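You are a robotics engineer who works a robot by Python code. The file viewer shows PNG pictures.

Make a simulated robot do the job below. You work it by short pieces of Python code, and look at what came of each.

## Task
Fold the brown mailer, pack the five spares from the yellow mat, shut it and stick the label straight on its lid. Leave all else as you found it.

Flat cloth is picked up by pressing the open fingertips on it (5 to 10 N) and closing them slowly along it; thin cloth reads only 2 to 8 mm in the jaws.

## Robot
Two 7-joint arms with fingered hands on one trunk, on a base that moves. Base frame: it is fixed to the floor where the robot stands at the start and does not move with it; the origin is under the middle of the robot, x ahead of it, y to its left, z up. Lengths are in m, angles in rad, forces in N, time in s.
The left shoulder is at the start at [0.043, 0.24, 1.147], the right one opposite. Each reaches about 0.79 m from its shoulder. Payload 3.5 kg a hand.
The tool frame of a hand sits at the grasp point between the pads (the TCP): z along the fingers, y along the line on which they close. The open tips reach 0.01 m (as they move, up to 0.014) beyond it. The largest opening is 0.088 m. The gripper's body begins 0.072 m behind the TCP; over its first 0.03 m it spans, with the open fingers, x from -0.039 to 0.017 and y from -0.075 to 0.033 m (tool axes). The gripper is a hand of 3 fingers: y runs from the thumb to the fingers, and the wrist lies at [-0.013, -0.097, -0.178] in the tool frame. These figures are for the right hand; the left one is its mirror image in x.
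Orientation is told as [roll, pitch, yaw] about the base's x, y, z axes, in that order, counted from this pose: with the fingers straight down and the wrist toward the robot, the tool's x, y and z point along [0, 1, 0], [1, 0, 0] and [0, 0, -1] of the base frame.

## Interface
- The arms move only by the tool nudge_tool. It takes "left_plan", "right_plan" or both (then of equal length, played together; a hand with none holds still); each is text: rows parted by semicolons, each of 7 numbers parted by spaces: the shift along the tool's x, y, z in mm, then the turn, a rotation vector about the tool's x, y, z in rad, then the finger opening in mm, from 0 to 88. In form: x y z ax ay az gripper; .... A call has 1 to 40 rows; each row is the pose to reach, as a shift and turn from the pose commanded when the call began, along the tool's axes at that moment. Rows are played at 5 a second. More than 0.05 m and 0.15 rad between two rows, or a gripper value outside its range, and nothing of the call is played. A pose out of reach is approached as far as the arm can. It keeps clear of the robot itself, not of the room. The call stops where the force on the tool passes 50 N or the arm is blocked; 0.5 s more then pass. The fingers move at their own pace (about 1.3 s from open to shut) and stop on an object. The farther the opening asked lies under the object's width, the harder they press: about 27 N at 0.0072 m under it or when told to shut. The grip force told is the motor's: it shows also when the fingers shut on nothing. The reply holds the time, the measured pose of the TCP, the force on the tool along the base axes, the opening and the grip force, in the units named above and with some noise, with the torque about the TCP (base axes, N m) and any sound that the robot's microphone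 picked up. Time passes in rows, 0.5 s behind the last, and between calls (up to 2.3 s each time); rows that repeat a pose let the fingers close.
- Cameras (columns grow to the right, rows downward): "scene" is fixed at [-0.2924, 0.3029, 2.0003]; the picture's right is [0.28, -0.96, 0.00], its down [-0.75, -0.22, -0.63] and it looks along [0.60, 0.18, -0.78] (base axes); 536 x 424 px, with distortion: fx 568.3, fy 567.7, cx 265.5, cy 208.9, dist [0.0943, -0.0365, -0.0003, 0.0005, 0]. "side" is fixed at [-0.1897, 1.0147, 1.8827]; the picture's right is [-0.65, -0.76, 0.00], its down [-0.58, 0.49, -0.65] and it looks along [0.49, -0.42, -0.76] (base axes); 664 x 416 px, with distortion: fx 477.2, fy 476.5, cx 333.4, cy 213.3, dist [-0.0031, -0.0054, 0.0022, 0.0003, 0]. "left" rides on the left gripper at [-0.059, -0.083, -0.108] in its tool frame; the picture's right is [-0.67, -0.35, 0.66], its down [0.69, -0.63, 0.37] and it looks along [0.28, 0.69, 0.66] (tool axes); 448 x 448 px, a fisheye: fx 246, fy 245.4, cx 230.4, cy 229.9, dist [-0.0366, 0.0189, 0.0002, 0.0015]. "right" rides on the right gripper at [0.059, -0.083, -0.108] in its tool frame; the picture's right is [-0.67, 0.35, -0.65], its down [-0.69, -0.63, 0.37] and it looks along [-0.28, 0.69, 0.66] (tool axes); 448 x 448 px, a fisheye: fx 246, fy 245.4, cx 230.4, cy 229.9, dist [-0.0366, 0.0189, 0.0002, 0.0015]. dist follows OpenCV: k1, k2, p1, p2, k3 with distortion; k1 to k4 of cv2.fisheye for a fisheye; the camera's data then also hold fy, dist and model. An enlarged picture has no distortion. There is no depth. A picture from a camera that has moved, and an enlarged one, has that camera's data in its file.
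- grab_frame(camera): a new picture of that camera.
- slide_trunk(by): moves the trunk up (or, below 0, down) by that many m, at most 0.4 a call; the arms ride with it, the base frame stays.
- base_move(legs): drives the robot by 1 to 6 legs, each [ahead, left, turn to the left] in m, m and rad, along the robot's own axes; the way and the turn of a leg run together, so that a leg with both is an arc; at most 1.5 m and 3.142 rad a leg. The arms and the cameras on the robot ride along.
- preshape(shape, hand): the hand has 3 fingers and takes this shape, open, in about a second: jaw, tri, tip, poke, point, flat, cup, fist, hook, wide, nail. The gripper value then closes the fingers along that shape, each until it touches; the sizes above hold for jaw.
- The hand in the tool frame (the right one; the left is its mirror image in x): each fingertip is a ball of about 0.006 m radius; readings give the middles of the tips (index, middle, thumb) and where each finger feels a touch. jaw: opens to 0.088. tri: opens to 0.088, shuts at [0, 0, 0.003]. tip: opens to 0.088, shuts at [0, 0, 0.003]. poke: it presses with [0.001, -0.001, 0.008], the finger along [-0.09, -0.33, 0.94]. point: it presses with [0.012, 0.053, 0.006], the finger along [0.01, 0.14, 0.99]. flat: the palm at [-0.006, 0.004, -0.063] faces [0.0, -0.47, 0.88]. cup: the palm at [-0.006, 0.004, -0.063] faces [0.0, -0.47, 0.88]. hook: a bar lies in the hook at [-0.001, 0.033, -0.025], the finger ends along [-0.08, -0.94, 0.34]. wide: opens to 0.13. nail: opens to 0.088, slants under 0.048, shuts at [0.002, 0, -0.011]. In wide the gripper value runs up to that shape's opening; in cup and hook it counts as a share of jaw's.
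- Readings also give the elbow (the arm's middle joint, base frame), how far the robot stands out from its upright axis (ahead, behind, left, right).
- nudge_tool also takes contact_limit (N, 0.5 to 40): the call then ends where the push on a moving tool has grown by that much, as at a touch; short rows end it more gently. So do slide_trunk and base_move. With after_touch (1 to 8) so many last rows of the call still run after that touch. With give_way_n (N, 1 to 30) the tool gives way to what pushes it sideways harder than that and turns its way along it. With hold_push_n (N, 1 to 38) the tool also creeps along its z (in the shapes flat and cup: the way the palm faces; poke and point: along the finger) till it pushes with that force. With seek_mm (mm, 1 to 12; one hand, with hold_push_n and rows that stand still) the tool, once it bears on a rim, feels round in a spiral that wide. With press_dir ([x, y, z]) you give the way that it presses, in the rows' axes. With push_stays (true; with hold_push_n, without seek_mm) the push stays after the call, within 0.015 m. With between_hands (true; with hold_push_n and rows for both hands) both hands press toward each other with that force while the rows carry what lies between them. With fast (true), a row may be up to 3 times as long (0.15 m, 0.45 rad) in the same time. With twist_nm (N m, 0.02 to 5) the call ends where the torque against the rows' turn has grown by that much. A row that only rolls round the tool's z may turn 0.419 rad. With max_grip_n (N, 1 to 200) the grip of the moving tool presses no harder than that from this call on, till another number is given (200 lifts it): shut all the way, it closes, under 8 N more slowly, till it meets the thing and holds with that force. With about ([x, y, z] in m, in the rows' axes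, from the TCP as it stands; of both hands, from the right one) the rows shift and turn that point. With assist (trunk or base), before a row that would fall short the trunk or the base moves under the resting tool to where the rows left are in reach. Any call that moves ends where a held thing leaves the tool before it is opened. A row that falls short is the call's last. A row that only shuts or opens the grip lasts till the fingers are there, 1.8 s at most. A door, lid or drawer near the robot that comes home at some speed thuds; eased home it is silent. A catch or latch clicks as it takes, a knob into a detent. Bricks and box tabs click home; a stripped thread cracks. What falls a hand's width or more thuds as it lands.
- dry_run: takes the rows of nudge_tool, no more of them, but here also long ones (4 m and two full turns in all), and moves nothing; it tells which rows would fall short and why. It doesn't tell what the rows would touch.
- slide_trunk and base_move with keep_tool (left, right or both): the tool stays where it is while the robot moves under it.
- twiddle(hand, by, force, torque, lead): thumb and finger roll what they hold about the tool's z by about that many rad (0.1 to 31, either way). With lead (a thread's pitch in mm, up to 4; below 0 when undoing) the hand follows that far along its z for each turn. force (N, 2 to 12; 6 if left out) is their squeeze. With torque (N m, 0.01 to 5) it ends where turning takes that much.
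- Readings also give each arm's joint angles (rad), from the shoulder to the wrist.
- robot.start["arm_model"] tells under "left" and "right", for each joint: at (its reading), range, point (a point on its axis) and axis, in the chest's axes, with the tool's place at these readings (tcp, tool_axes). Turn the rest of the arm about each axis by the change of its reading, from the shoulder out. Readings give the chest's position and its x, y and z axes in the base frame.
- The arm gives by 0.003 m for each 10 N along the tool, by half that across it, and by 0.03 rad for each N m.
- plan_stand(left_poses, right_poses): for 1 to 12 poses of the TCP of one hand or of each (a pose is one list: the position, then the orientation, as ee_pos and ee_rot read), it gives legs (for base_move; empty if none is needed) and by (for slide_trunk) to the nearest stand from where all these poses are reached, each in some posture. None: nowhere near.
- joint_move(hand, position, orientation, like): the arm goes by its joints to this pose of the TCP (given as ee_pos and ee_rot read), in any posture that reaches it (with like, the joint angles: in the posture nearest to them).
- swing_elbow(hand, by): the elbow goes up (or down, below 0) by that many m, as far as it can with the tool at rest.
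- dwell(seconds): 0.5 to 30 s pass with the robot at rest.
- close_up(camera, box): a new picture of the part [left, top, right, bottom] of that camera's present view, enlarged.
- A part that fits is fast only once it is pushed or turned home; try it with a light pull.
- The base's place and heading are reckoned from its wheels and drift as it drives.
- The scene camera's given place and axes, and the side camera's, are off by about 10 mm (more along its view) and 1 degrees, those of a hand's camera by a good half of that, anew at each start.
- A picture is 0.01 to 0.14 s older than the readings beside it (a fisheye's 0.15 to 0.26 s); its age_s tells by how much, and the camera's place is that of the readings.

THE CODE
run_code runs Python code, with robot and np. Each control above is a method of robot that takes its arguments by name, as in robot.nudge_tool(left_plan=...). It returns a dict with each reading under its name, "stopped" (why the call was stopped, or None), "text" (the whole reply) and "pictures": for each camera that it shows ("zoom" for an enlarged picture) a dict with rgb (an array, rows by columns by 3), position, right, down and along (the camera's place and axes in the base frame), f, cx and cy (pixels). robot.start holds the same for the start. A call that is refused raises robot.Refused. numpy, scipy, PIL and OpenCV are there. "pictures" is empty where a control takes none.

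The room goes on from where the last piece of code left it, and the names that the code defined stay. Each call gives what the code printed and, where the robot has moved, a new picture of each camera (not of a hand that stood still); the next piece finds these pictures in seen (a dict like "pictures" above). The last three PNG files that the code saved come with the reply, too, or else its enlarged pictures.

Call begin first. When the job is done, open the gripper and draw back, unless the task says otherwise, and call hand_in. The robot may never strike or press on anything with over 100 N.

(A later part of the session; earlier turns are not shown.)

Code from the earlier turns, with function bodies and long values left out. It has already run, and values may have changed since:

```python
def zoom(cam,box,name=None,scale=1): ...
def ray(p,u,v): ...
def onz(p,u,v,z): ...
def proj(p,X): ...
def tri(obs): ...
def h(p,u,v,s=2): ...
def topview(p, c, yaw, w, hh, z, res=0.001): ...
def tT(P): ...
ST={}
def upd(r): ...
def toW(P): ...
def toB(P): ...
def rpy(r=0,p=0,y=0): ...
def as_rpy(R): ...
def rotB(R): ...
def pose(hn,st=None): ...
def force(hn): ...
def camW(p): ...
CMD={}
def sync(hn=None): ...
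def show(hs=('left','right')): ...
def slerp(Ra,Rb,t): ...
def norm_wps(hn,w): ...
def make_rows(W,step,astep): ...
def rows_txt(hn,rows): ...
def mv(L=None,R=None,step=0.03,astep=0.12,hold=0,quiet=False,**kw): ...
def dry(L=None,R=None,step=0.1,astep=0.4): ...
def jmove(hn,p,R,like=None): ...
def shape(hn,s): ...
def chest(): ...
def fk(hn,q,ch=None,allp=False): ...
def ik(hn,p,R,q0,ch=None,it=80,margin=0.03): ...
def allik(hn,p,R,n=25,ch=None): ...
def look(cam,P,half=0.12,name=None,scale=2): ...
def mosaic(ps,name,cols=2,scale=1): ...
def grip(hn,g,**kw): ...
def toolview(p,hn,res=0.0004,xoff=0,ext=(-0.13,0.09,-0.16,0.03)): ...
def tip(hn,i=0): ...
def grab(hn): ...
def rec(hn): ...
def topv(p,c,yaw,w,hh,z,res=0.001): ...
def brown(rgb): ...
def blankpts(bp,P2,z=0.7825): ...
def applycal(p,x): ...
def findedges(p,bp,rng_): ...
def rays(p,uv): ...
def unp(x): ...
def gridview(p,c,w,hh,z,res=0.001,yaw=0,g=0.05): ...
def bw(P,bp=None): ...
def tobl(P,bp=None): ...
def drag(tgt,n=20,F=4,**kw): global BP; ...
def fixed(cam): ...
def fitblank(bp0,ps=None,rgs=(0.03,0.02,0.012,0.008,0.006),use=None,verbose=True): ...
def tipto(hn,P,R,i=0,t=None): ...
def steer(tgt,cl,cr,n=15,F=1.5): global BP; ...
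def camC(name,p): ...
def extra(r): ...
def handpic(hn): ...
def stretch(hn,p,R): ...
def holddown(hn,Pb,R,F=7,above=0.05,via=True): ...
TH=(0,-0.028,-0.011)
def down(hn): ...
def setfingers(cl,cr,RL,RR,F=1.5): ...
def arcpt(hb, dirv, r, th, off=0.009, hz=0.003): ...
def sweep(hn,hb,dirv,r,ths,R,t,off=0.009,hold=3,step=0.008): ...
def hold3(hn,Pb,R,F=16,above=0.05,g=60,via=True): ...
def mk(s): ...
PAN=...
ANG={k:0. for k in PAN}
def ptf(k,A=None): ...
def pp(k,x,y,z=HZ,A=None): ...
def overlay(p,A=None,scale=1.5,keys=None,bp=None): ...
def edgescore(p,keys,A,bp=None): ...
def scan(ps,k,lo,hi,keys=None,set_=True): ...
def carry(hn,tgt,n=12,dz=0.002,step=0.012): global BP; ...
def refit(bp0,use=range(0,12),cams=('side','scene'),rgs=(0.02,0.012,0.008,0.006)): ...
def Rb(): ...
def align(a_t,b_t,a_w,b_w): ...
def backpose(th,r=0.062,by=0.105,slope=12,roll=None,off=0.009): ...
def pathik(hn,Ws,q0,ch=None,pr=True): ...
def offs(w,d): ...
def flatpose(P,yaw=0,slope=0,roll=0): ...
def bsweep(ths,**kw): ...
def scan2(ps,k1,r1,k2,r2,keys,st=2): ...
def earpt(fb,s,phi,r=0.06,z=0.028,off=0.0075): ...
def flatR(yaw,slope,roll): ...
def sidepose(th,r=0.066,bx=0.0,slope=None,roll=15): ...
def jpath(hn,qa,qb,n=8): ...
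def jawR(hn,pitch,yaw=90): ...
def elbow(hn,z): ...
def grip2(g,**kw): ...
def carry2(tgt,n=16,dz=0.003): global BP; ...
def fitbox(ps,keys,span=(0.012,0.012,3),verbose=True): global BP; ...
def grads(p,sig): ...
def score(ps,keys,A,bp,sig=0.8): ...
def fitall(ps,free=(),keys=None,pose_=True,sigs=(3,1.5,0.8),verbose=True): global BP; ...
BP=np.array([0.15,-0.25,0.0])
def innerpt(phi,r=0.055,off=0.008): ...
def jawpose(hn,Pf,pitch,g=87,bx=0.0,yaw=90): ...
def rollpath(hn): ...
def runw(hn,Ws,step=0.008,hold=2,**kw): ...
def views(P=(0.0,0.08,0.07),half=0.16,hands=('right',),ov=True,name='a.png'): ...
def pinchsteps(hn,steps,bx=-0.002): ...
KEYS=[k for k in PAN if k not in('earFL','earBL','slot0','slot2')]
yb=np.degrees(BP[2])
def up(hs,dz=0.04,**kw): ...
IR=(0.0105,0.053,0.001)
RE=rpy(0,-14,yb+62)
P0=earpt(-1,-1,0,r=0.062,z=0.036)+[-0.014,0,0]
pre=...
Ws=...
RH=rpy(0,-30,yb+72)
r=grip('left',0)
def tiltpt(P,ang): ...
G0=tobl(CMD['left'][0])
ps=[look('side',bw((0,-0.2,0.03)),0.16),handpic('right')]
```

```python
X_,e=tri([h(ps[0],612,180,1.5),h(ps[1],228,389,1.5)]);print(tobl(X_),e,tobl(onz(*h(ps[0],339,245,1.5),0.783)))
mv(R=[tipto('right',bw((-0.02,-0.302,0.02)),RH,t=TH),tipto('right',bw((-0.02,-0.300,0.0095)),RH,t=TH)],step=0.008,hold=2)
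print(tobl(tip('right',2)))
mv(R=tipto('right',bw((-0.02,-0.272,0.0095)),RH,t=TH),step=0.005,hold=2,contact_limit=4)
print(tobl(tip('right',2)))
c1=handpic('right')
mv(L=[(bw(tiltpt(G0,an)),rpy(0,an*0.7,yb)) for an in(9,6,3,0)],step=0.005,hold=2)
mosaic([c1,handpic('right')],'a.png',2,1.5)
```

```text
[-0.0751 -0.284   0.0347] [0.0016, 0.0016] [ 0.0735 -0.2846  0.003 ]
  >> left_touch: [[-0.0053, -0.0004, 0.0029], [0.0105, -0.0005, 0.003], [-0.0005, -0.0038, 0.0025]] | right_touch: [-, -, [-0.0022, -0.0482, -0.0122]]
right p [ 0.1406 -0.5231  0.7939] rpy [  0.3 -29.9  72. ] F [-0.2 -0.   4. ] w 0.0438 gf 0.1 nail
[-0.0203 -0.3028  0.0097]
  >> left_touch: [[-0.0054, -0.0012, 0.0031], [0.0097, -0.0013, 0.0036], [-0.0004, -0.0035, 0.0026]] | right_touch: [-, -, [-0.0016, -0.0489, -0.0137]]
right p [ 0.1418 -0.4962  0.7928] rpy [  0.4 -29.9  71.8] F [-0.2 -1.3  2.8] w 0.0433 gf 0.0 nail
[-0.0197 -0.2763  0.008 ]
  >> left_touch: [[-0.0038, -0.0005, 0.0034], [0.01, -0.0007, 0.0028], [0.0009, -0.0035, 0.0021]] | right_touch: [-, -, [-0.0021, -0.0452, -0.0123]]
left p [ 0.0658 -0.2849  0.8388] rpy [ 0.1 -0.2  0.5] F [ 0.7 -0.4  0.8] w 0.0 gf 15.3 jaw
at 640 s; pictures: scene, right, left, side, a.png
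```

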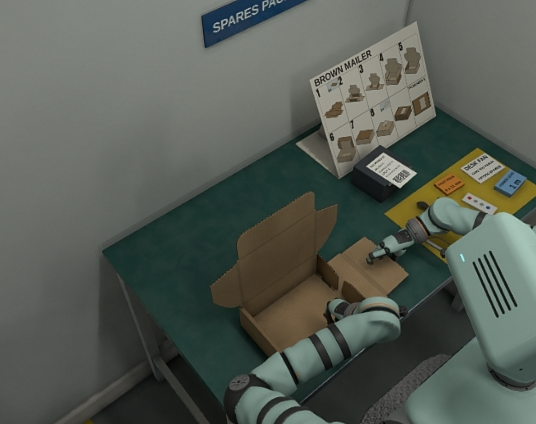

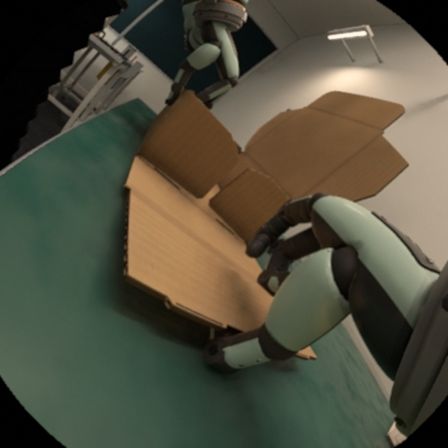

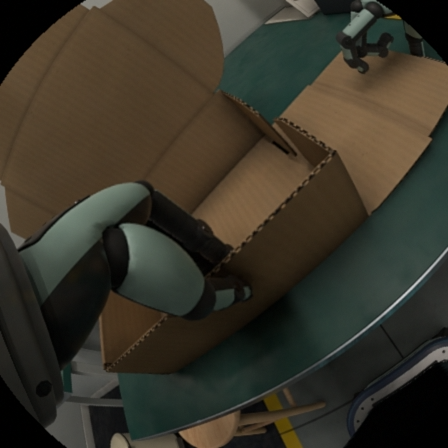

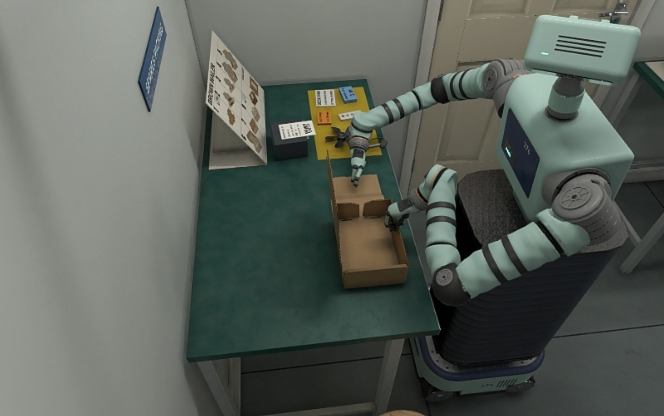

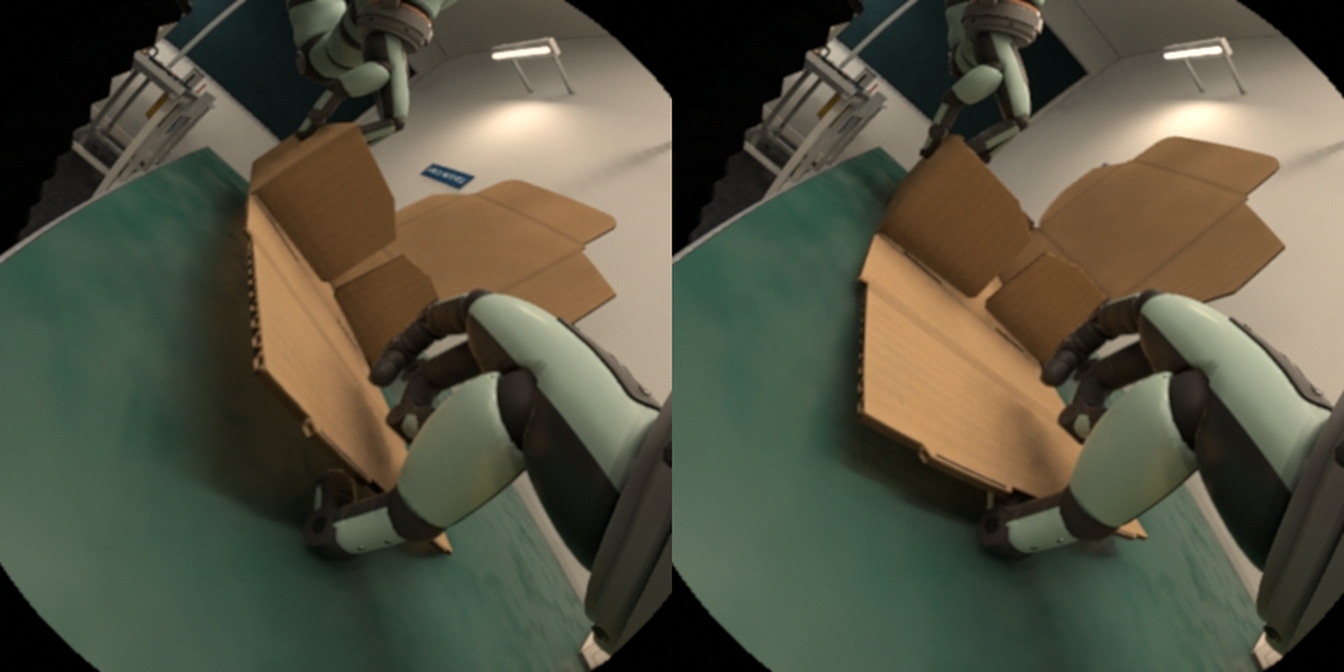

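```python
mv(R=tipto('right',bw((-0.02,-0.273,0.013)),RH,t=TH),quiet=True)
grip('left',52,max_grip_n=200)
up(['left'],0.06,step=0.02)
mv(L=(bw((0.0,0.04,0.125)),rpy(0,0,yb-70)),quiet=True)
ps=[look('side',bw((0.03,0,0.08)),0.27),look('scene',bw((0.03,0,0.08)),0.27)]
ANG['sideR']=5;fitall(ps,['sideR'],KEYS,sigs=(1.5,0.8))
hold3('left',(0.0,0.04),rpy(0,0,yb-70),22,g=52,above=0.05)
for th,r_,pi in[(12,0.153,-30),(22,0.152,-28),(33,0.150,-26),(45,0.148,-24),(57,0.146,-22),(69,0.145,-20),(81,0.144,-20),(92,0.143,-20),(99,0.142,-20)]:
    rr=mv(R=tipto('right',bw(arcpt((-0.02+0.015*th/99,-0.1205),(0,-1),r_,th,0.008)),rpy(0,pi,yb+72),t=TH),step=0.008,hold=2,quiet=True);print(th,force('right').round(1),rr.get('right_touch'))
ANG.update(sideR=86,spineR=13,innerR=13)
ps=views((0,-0.08,0.07),hands=())
```

```text
box [ 0.1504 -0.2484] -0.5 {'sideR': 8.6}
  >> left_touch: [[-0.0089, 0.0337, 0.01], [0.0081, 0.0314, 0.0095], [-0.0037, -0.0377, 0.0092]] | right_touch: [-, -, [0.0008, -0.0249, -0.0155]]
left p [ 0.1522 -0.2092  0.7927] rpy [  0.2  -0.6 -69.5] F [-0.2  2.6 23.4] w 0.0523 gf 0.1 jaw
12 [-0.   0.6 -0.9] [None, None, [0.0006, -0.025, -0.016]]
22 [-0.4 -0.1 -1.6] [None, None, [0.001, -0.024, -0.0159]]
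33 [-0.1 -0.3 -0.8] [None, None, [0.0009, -0.0234, -0.0132]]
45 [-0.1 -0.6 -0.9] [None, None, [0.0021, -0.0228, -0.0131]]
57 [-0.6 -1.  -0.2] [None, None, [0.0032, -0.0227, -0.0109]]
69 [-0.6 -0.6  0.1] [None, None, [0.0017, -0.0226, -0.0107]]
81 [ 0.2 -1.9  0.3] [None, None, [0.0049, -0.0245, -0.0059]]
92 [0.1 0.3 0.5] [None, None, [0.0051, -0.0255, -0.005]]
99 [ 0.2 -1.8 -0.4] [None, None, [0.0041, -0.0269, -0.0046]]
at 665 s; pictures: scene, right, left, side, a.png
```

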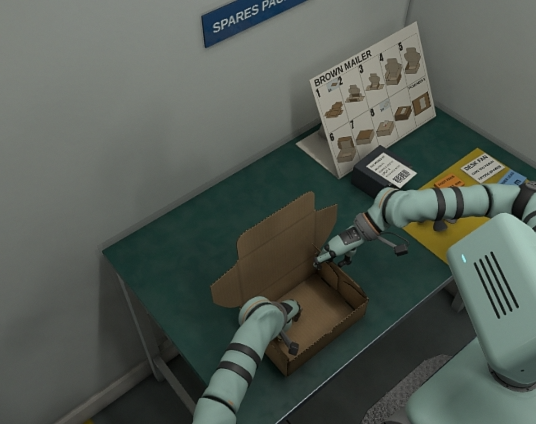

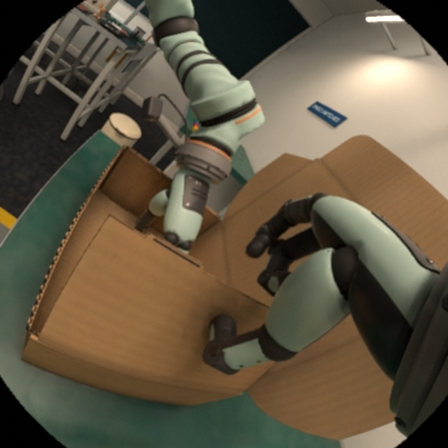

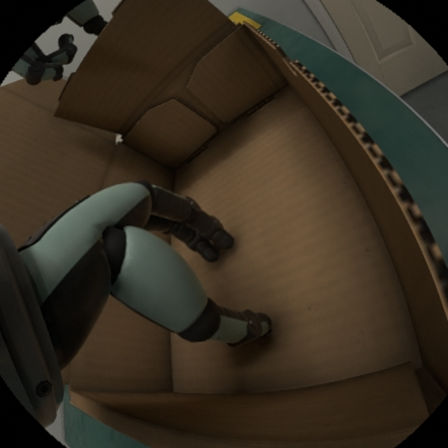

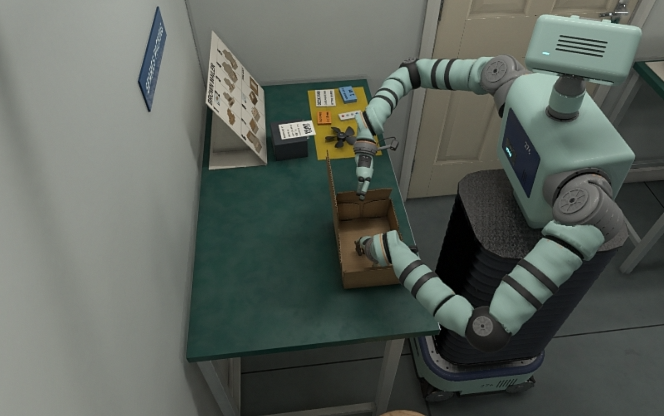

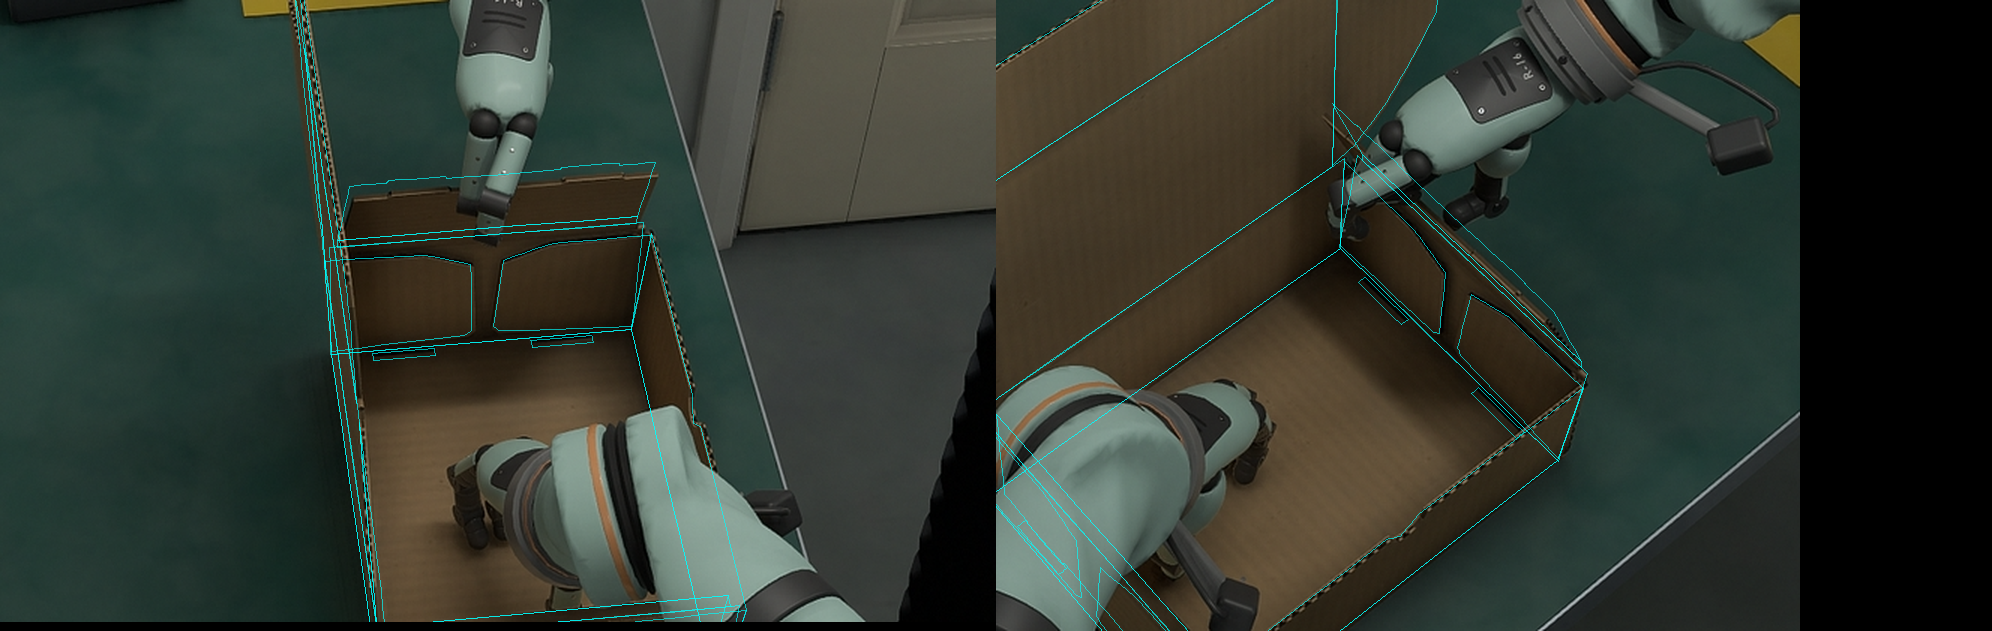

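```python
mv(R=[tipto('right',bw(arcpt((-0.01,-0.1205),(0,-1),0.146,th,0.008)),rpy(0,-20,yb+72),t=TH) for th in(85,70,58,46)],step=0.012,quiet=True)
mv(R=[offs(CMD['right'],(0,-0.02,0.0)),offs(CMD['right'],(-0.01,-0.06,0.05))],step=0.015,quiet=True)
ps=[look('side',bw((0.03,0,0.08)),0.24),look('scene',bw((0.03,0,0.08)),0.24)]
scan(ps,'sideR',35,70,['sideR']);ANG.update(spineR=0,innerR=0)
fitall(ps,['sideR','innerR','front','back'],KEYS,sigs=(3,1.5,0.8))
mosaic([overlay(p) for p in ps],'a.png',2)
shape('right','jaw');grip('right',87,max_grip_n=200)
W1,W2,W3=rollpath('right')
print([round(stretch('right',w[0],w[1]),3) for w in W1+W2+W3])
dry(R=[W1[0],W1[-1],W2[2],W2[-1],W3[0],W3[3],W3[-1]])
w=W1[0];print(w[0]+w[1]@[-0.013,-0.097,-0.178],w[0]+w[1]@[0.059,-0.083,-0.108],w[0]+w[1]@[0,-0.05,0],ST['right_joint angles'])
```

```text
sideR best 47.0 per picture [46. 47.]
box [ 0.1507 -0.2486] -0.3 {'sideR': 47.3, 'innerR': 2.1, 'front': 86.6, 'back': 87.0}
  >> left_touch: [[-0.0083, 0.0316, 0.0094], [0.0076, 0.0301, 0.0084], [-0.0024, -0.0357, 0.0104]]
[np.float64(0.433), np.float64(0.425), np.float64(0.418), np.float64(0.414), np.float64(0.412), np.float64(0.418), np.float64(0.429), np.float64(0.441), np.float64(0.456), np.float64(0.459), np.float64(0.46), np.float64(0.449), np.float64(0.441), np.float64(0.437), np.float64(0.437), np.float64(0.439), np.float64(0.441), np.float64(0.442), np.float64(0.442)]
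every row is in reach
right fingertips at the last pose, as now bent (base frame): [[0.411, 0.374, 0.817], [0.416, 0.388, 0.818], [0.492, 0.325, 0.821]]
[ 0.043  -0.6801  0.912 ] [ 0.0097 -0.5943  0.8694] [ 0.1095 -0.5405  0.8112] [0.487, 1.356, -0.492, 1.874, 2.454, -0.984, -0.838]
at 672 s; pictures: scene, right, side, a.png
```

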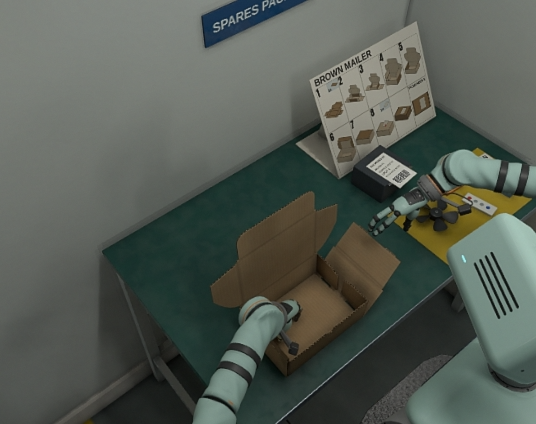

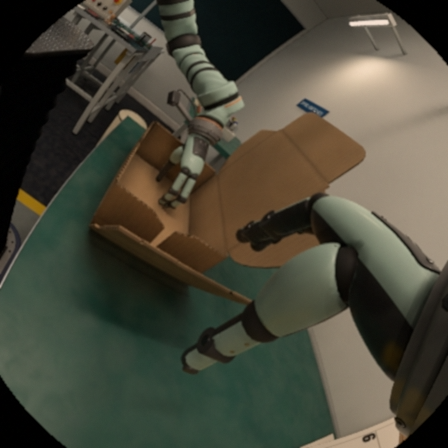

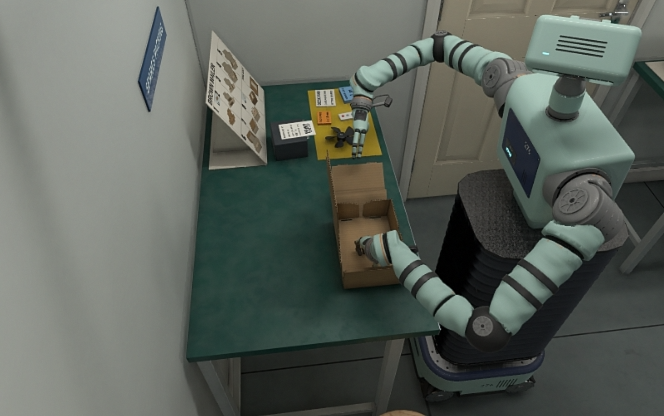

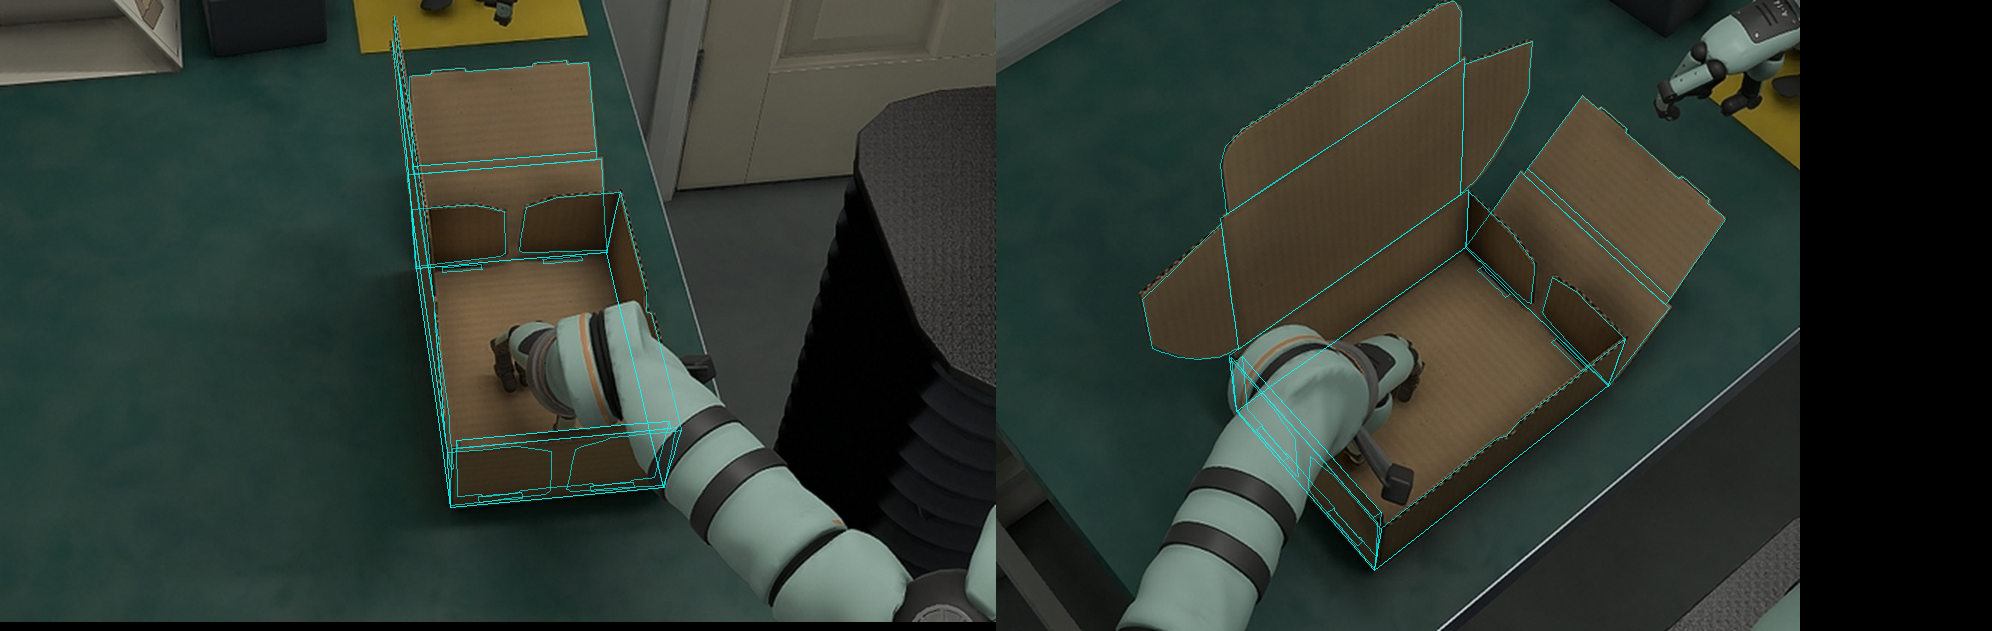

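```python
mv(R=[offs(W1[0],(0,-0.04,0.03))+(87,),offs(W1[0],(0,-0.025,0.0))+(87,),W1[0]],step=0.02,quiet=True)
runw('right',W1[1:]+W2)
ANG.update(sideR=90,spineR=38,innerR=38)
ps=views((0,-0.08,0.07),hands=('left','right'))
```

```text
[-0.021 -0.246  0.077] [ 0.3 -1.   0. ] 0.0845 0.0 None [ 0.  -0.2 21.7]
[-0.02  -0.229  0.093] [ 0.3 -0.6 -1. ] 0.0845 0.1 None [ 0.9 -0.4 21.1]
[-0.019 -0.208  0.106] [ 0.2 -1.3 -0.9] 0.0856 0.1 [[0.01, 0.0556, 0.0051], None, None] [ 0.  -0.4 21.5]
[-0.016 -0.188  0.113] [-0.  -0.5  0.2] 0.0832 0.0 [[0.0082, 0.0536, 0.0069], None, None] [ 0.1 -0.4 22.3]
[-0.01  -0.168  0.122] [ 0.5 -0.2  0.7] 0.0826 0.0 [None, [-0.0055, 0.0524, 0.0085], None] [ 0.9 -0.8 22.3]
[-0.007 -0.154  0.117] [ 0.1 -2.3  0.2] 0.0845 0.1 [[0.0083, 0.0527, 0.0061], None, None] [ 0.6 -0.5 21.4]
[-0.006 -0.141  0.113] [ 0.7 -1.9  0.5] 0.0824 0.1 [None, [-0.0063, 0.0503, 0.0099], None] [-0.1 -0.4 21.1]
[-0.003 -0.127  0.105] [ 0.4 -1.7  0.5] 0.0832 0.1 [None, [-0.0084, 0.0544, 0.01], None] [ 0.9 -0.6 21.8]
[-0.001 -0.115  0.094] [ 0.7 -1.4  0.7] 0.0832 0.1 [None, [-0.0085, 0.0536, 0.0103], None] [ 1.  -0.9 20.9]
[-0.001 -0.108  0.083] [-0.9 -1.9  2. ] 0.0832 0.1 [None, [-0.0072, 0.0517, 0.0105], None] [ 0.2 -0.6 20.8]
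at 685 s; pictures: scene, right, side, a.png
```

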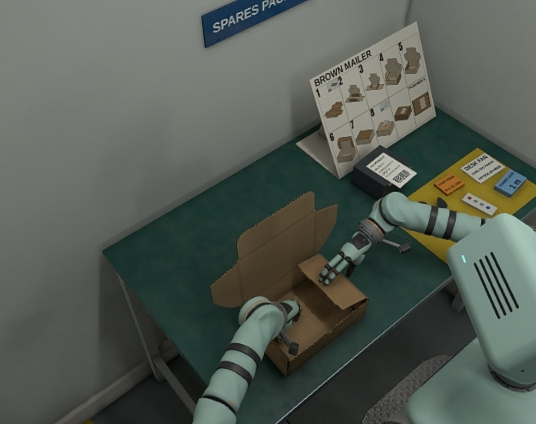

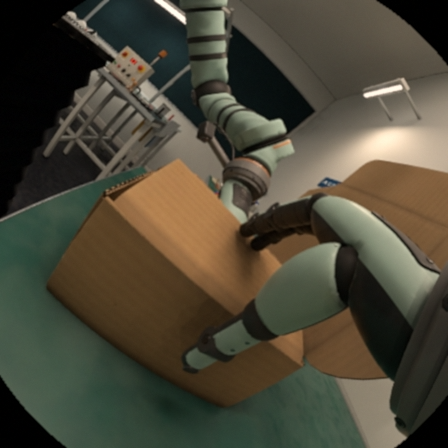

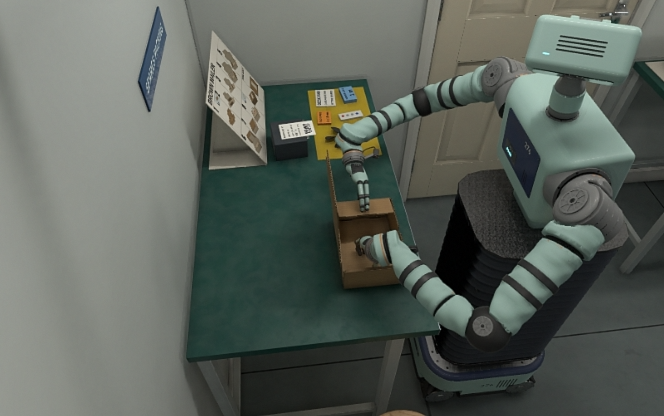

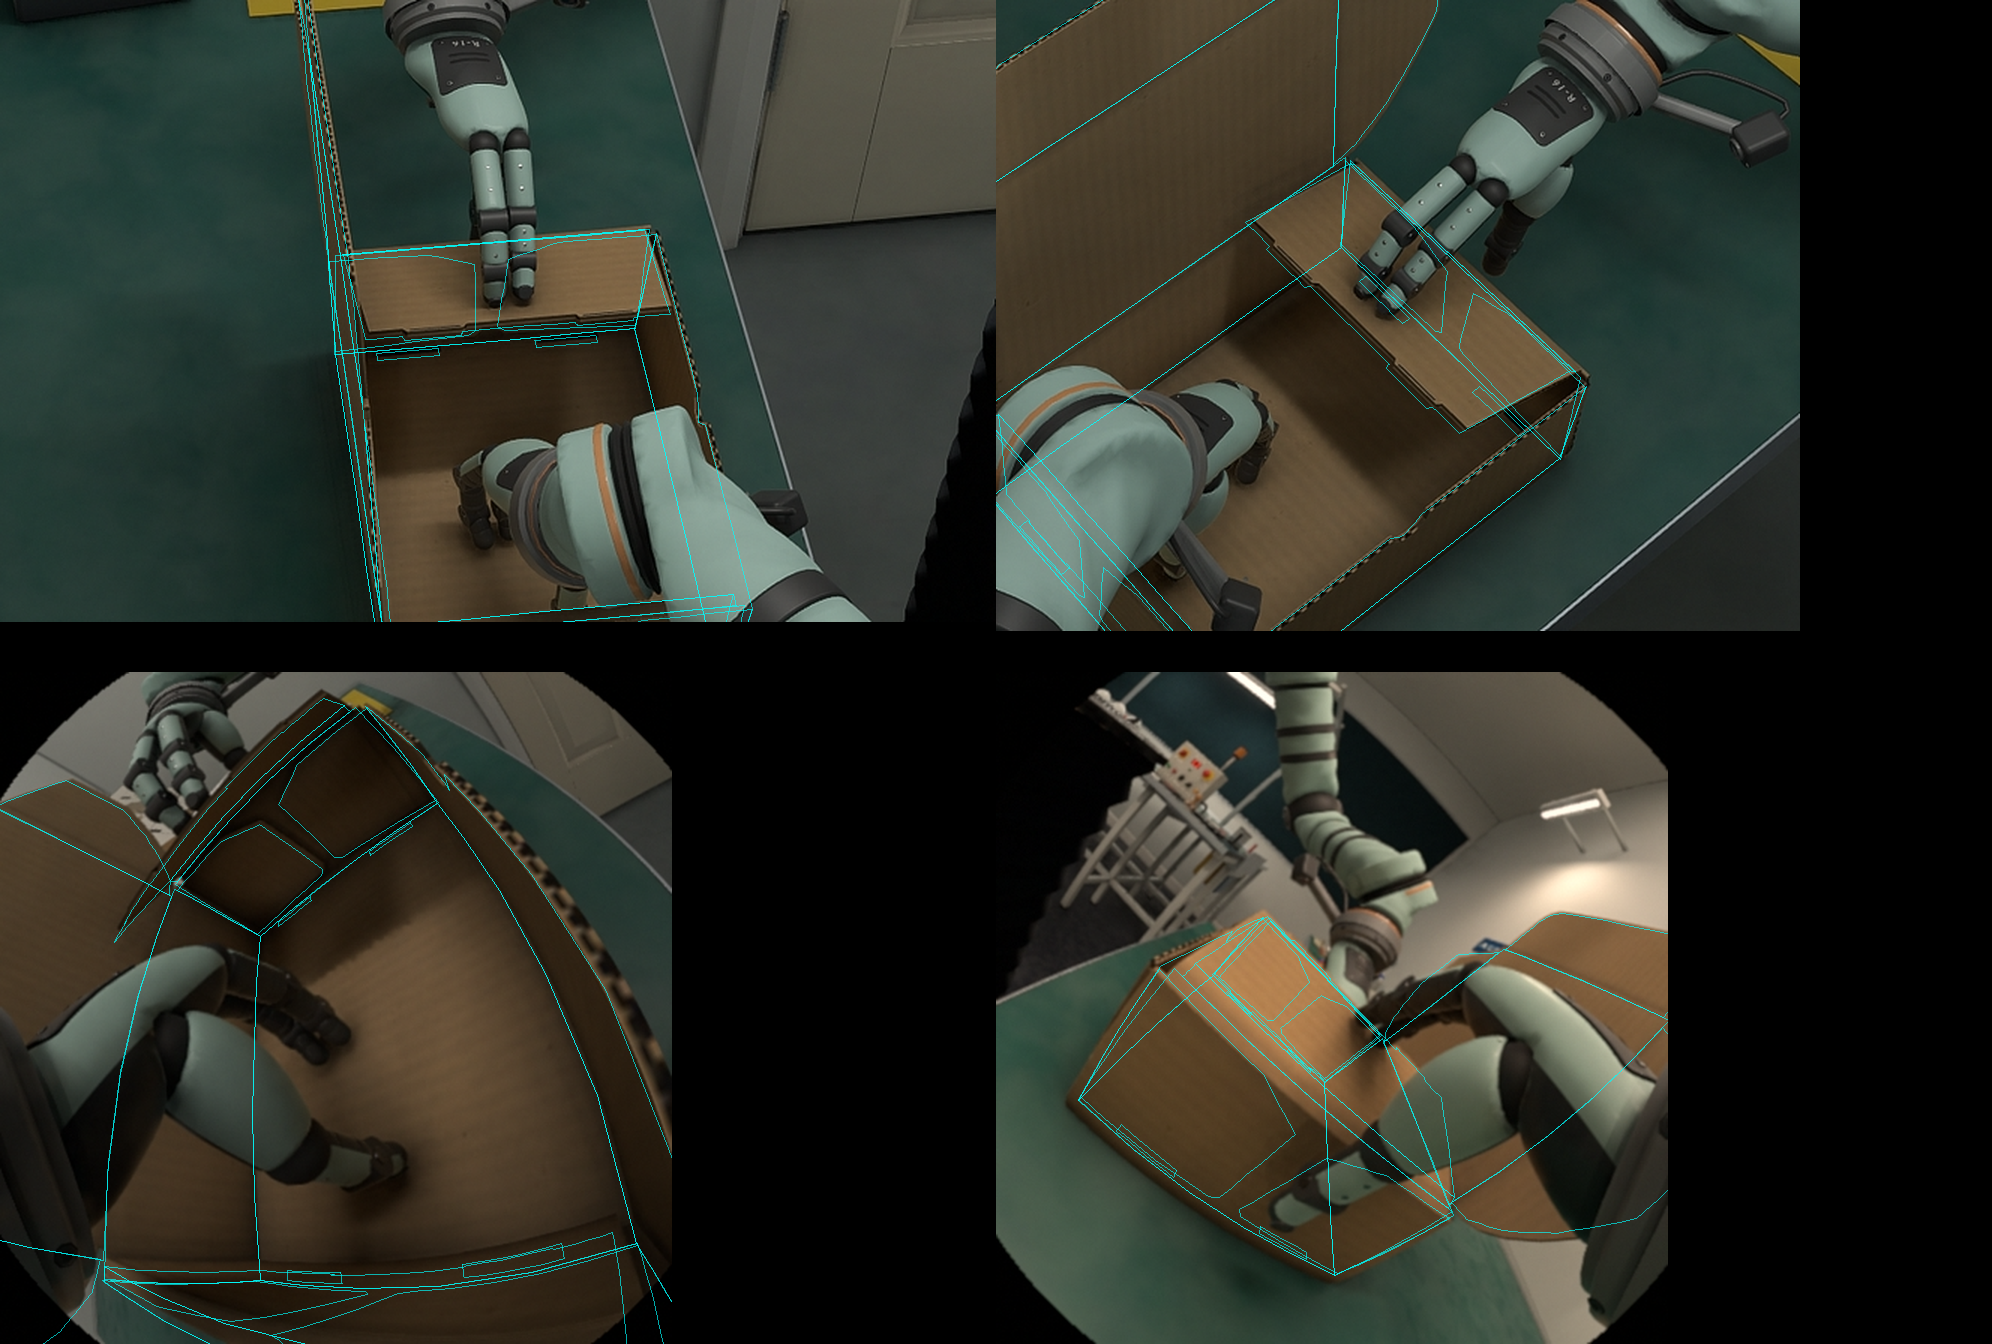

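```python
runw('right',[offs(w,(0,-0.0015,0))+(w[2],) for w in W3[:6]],step=0.005,hold=3)
pinchsteps('right',[(0.105,0.04,43),(0.1035,0.033,48),(0.1035,0.023,48),(0.1065,0.022,36),(0.1095,0.022,28),(0.1115,0.023,22),(0.1135,0.024,16),(0.116,0.025,10),(0.1175,0.025,4)])
c=look('left',bw((0,-0.11,0.02)),0.09)
mosaic([c],'a.png',1,2)
```

```text
[-0.001 -0.097  0.079] [ 0.2 -1.3  0.5] 0.0648 5.5 [[0.0061, 0.0316, 0.0082], [-0.0084, 0.0367, 0.0103], [0.0008, -0.0353, 0.0049]] [-0.1  0.  22.7]
[-0.001 -0.096  0.073] [ 0.3 -1.6  0.9] 0.0585 0.8 [[0.0055, 0.0282, 0.0078], [-0.0074, 0.0333, 0.0106], [-0.0001, -0.0337, 0.0042]] [ 0.4 -0.6 22.1]
[-0.002 -0.095  0.068] [ 0.2 -1.3  1.2] 0.0559 0.6 [[0.0049, 0.0265, 0.0074], [-0.0087, 0.0308, 0.0101], [0.0003, -0.032, 0.0037]] [-0.2 -1.3 22. ]
[-0.002 -0.098  0.06 ] [ 0.9 -1.7  2. ] 0.0464 0.9 [[0.0047, 0.0217, 0.008], [-0.0115, 0.0255, 0.01], [-0.0004, -0.0285, 0.002]] [ 0.4 -1.1 22.2]
[-0.003 -0.102  0.052] [ 0.4 -0.2  2.1] 0.0397 1.0 [[0.0053, 0.0186, 0.0076], None, [-0.0003, -0.026, 0.0025]] [-0.2 -0.5 22.5]
[-0.001 -0.107  0.047] [-0.6 -0.6  2.5] 0.03 1.8 [[0.0049, 0.0133, 0.0041], None, [0.0002, -0.0216, 0.0029]] [-0.  -0.9 21.6]
[-0.0031 -0.1054  0.0376] [-0.7 -1.9  0.6] 0.0427 5.7 [[0.0045, 0.0232, 0.0063], [-0.0086, 0.0228, 0.0067], [-0.0004, -0.022, 0.0018]]
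[-0.0022 -0.1049  0.031 ] [0.4 1.7 0.8] 0.0475 0.1 [[0.0048, 0.0255, 0.006], [-0.0102, 0.0256, 0.0048], None]
[-0.0005 -0.1045  0.0238] [-0.2 -2.9  9.6] 0.0472 0.0 [None, [-0.0084, 0.0249, 0.0056], [0.0075, -0.0222, -0.0546]]
[-0.0023 -0.1092  0.0224] [-0.1 -2.5  3.9] 0.0396 5.9 [[0.0053, 0.022, 0.0056], None, [0.0069, -0.019, -0.0576]]
[-0.0022 -0.1111  0.0202] [-0.1 -4.7  1.5] 0.0301 10.2 [[0.0046, 0.0149, 0.0045], None, [-0.0001, -0.016, 0.0017]]
[-0.001  -0.1137  0.021 ] [ 0.8 -2.6  0.3] 0.0237 10.5 [[0.0052, 0.0143, 0.0044], [-0.0098, 0.0143, 0.004], [-0.0011, -0.014, 0.0019]]
[-0.0006 -0.1169  0.0202] [ 0.8 -5.5 -1.7] 0.0181 10.0 [[0.0061, 0.009, 0.0027], [-0.0085, 0.0088, 0.002], [-0.0007, -0.0091, 0.0024]]
  >> left_touch: [[-0.0076, 0.0316, 0.0091], [0.0081, 0.0289, 0.0091], [-0.0026, -0.0372, 0.0099]] | right_touch: [[0.0053, 0.003, 0.0012], -, [-0.0001, -0.0069, 0.0027]] | heard: click, click
[-0.002  -0.1213  0.0211] [-0.7 -8.4 -0.6] 0.0103 6.4 [[0.0053, 0.003, 0.0012], None, [-0.0001, -0.0069, 0.0027]]
['heard: click, click']
[-0.001  -0.1214  0.0217] [ 2.1 -4.5 -2.1] 0.0076 18.7 [[0.0054, 0.0029, 0.0016], [-0.0092, 0.0028, 0.0014], [-0.0003, -0.0063, 0.0027]]
at 708 s; pictures: scene, right, side, a.png
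```

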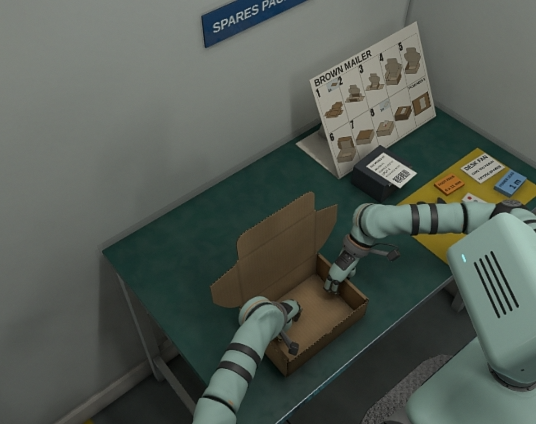

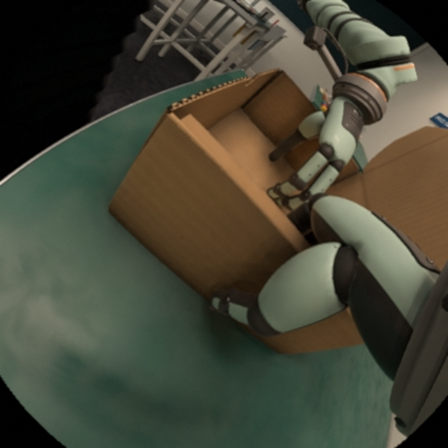

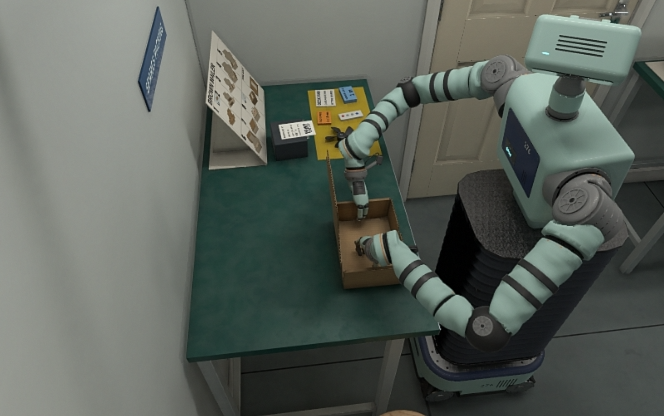

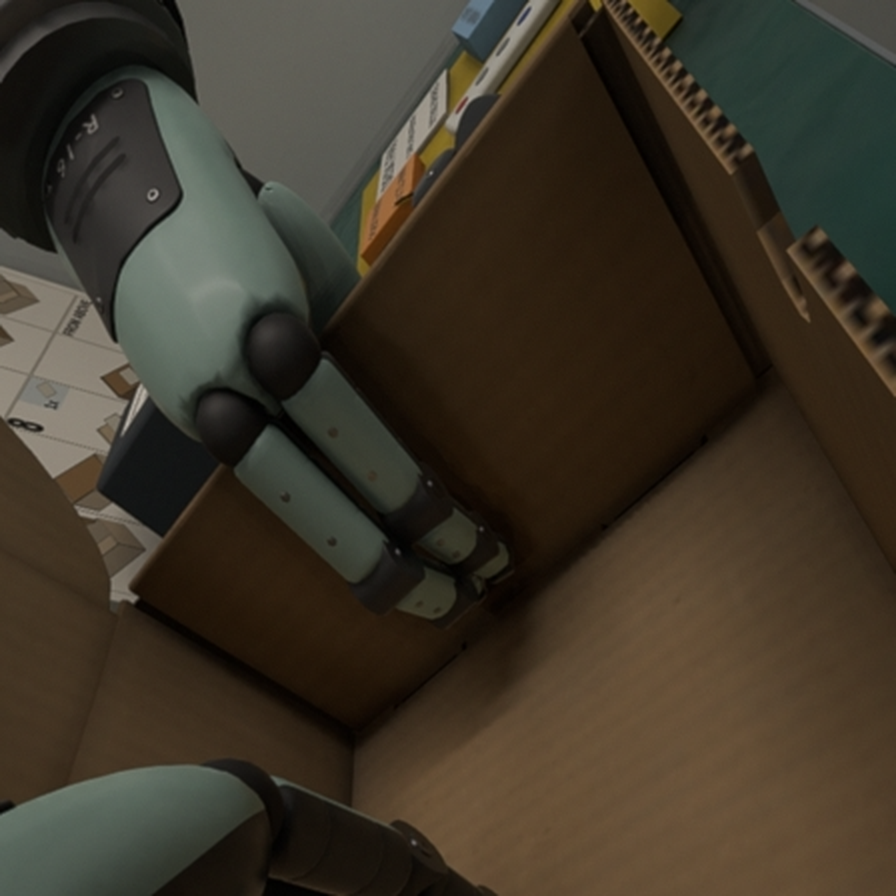

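```python
grip('right',36)
up(['right'],0.11)
up(['left'],0.11)
show()
for k in ['sideR','spineR','innerR','earFR','earBR']: ANG[k]=90
print(ANG, BP)
import inspect
```

```text
>> stopped in row 3 (left hand): the held thing left the tool; the commanded pose is now the measured one
left p [ 0.1525 -0.209   0.9031] rpy [ -0.1   0.2 -69.8] F [ 0.4  0.4 -0.3] w 0.0505 gf 0.1 jaw
right p [ 0.15   -0.366   0.9129] rpy [ 0.2  0.2 89.4] F [-0.8  0.7 -0.7] w 0.0362 gf 0.1 jaw
{'base': 0.0, 'front': 86.58, 'back': 87.0, 'lid': -0.6000000000000001, 'tuck': 0.0, 'earFL': 90, 'earBL': 90, 'sideL': 90, 'spineL': 90, 'innerL': 90, 'wingL': 0.0, 'earFR': 90, 'earBR': 90, 'sideR': 90, 'spineR': 90, 'innerR': 90, 'wingR': 0.0, 'slot0': 0.0, 'slot1': 0.0, 'slot2': 0.0, 'slot3': 0.0} [ 0.1507 -0.2486 -0.0052]
at 713 s; pictures: scene, right, left, side
```

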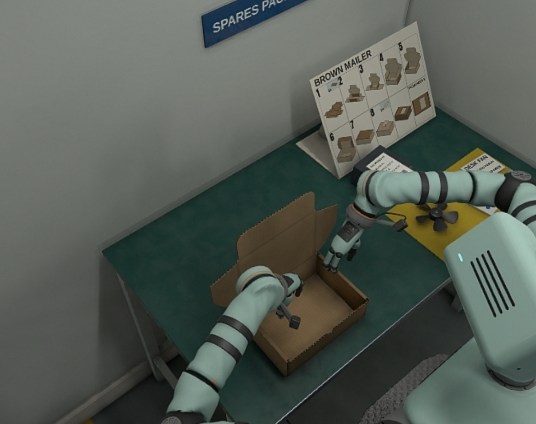

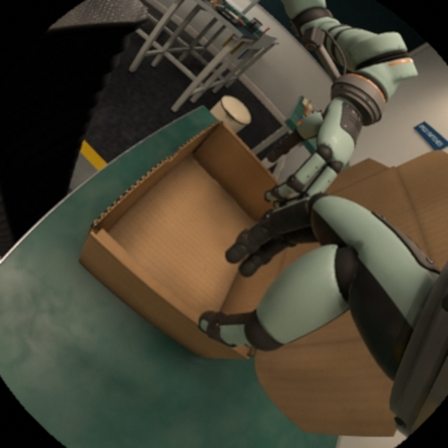

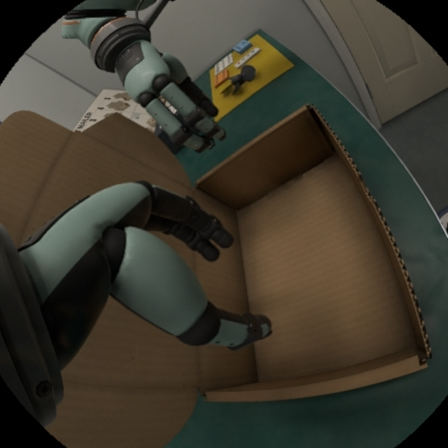

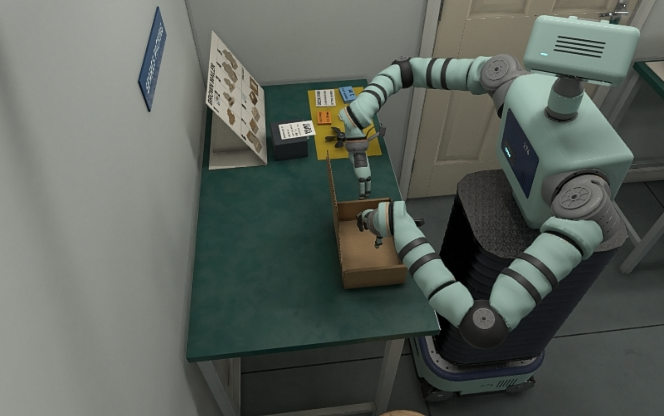

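```python
ps=views(hands=('right','left'))
fitall(ps,free=['front','back','lid'])
mosaic([overlay(p) for p in ps],'a.png',2)
z=zoom('scene',[300,15,445,170],'b.png',2)
print(PAN)
```

```text
box [ 0.148  -0.2513] -0.5 {'front': 87.8, 'back': 86.4, 'lid': 0.0}
{'base': (None, None, None, [(-82, -118.5), (-82, 118.5), (82, 118.5), (82, -118.5)]), 'front': ('base', (-82, -118), (-82, 118), [(-82, -118.5), (-159, -118.5), (-159, -10), (-149, 0), (-159, 10), (-159, 118.5), (-82, 118.5)]), 'back': ('base', (82, -118), (82, 118), [(82, -118.5), (160.5, -118.5), (160.5, 118.5), (82, 118.5)]), 'lid': ('back', (160.5, -110), (160.5, 110), [(160.5, -110), (319.5, -110), (319.5, 110), (160.5, 110)]), 'tuck': ('lid', (319.5, -105), (319.5, 105), [(319.5, -105), (372, -105), (386, -99), (392, -85), (392, 85), (386, 99), (372, 105), (319.5, 105)]), 'earFL': ('front', (-82, 118.5), (-159, 118.5), [(-84.5, 118.5), (-84.5, 191), (-88, 195), (-142, 195), (-154, 170), (-158, 118.5)]), 'earBL': ('back', (82, 118.5), (160, 118.5), [(84.5, 118.5), (84.5, 191), (88, 195), (142, 195), (154, 170), (158, 118.5)]), 'sideL': ('base', (-82, 118.5), (82, 118.5), [(-82.5, 118.5), (-82.5, 198.5), (82.5, 198.5), (82.5, 118.5)]), 'spineL': ('sideL', (-82, 198.5), (82, 198.5), [(-78.5, 198.5), (-78.5, 205), (78.5, 205), (78.5, 198.5)]), 'innerL': ('spineL', (-82, 205), (82, 205), [(-78.5, 205), (-76, 281), (-58, 281), (-57, 284), (-29, 284), (-28, 281), (28, 281), (29, 284), (57, 284), (58, 281), (76, 281), (78.5, 205)]), 'wingL': ('lid', (162, 110), (313, 110), [(162, 110), (166, 125), (180, 143), (200, 160), (230, 178.5), (289, 178.5), (313, 110)]), 'earFR': ('front', (-82, -118.5), (-159, -118.5), [(-84.5, -118.5), (-84.5, -191), (-88, -195), (-142, -195), (-154, -170), (-158, -118.5)]), 'earBR': ('back',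 (82, -118.5), (160, -118.5), [(84.5, -118.5), (84.5, -191), (88, -195), (142, -195), (154, -170), (158, -118.5)]), 'sideR': ('base', (-82, -118.5), (82, -118.5), [(-82.5, -118.5), (-82.5, -198.5), (82.5, -198.5), (82.5, -118.5)]), 'spineR': ('sideR', (-82, -198.5), (82, -198.5), [(-78.5, -198.5), (-78.5, -205), (78.5, -205), (78.5, -198.5)]), 'innerR': ('spineR', (-82, -205), (82, -205), [(-78.5, -205), (-76, -281), (-58, -281), (-57, -284), (-29, -284), (-28, -281), (28, -281), (29, -284), (57, -284), (58, -281), (76, -281), (78.5, -205)]), 'wingR': ('lid', (162, -110), (313, -110), [(162, -110), (166, -125), (180, -143), (200, -160), (230, -178.5), (289, -178.5), (313, -110)]), 'slot0': (None, None, None, [(26.5, 111.5), (60, 111.5), (60, 116.5), (26.5, 116.5), (26.5, 111.5)]), 'slot1': (None, None, None, [(26.5, -111.5), (60, -111.5), (60, -116.5), (26.5, -116.5), (26.5, -111.5)]), 'slot2': (None, None, None, [(-26.5, 111.5), (-60, 111.5), (-60, 116.5), (-26.5, 116.5), (-26.5, 111.5)]), 'slot3': (None, None, None, [(-26.5, -111.5), (-60, -111.5), (-60, -116.5), (-26.5, -116.5), (-26.5, -111.5)])}
at 713 s; pictures: a.png, b.png
```

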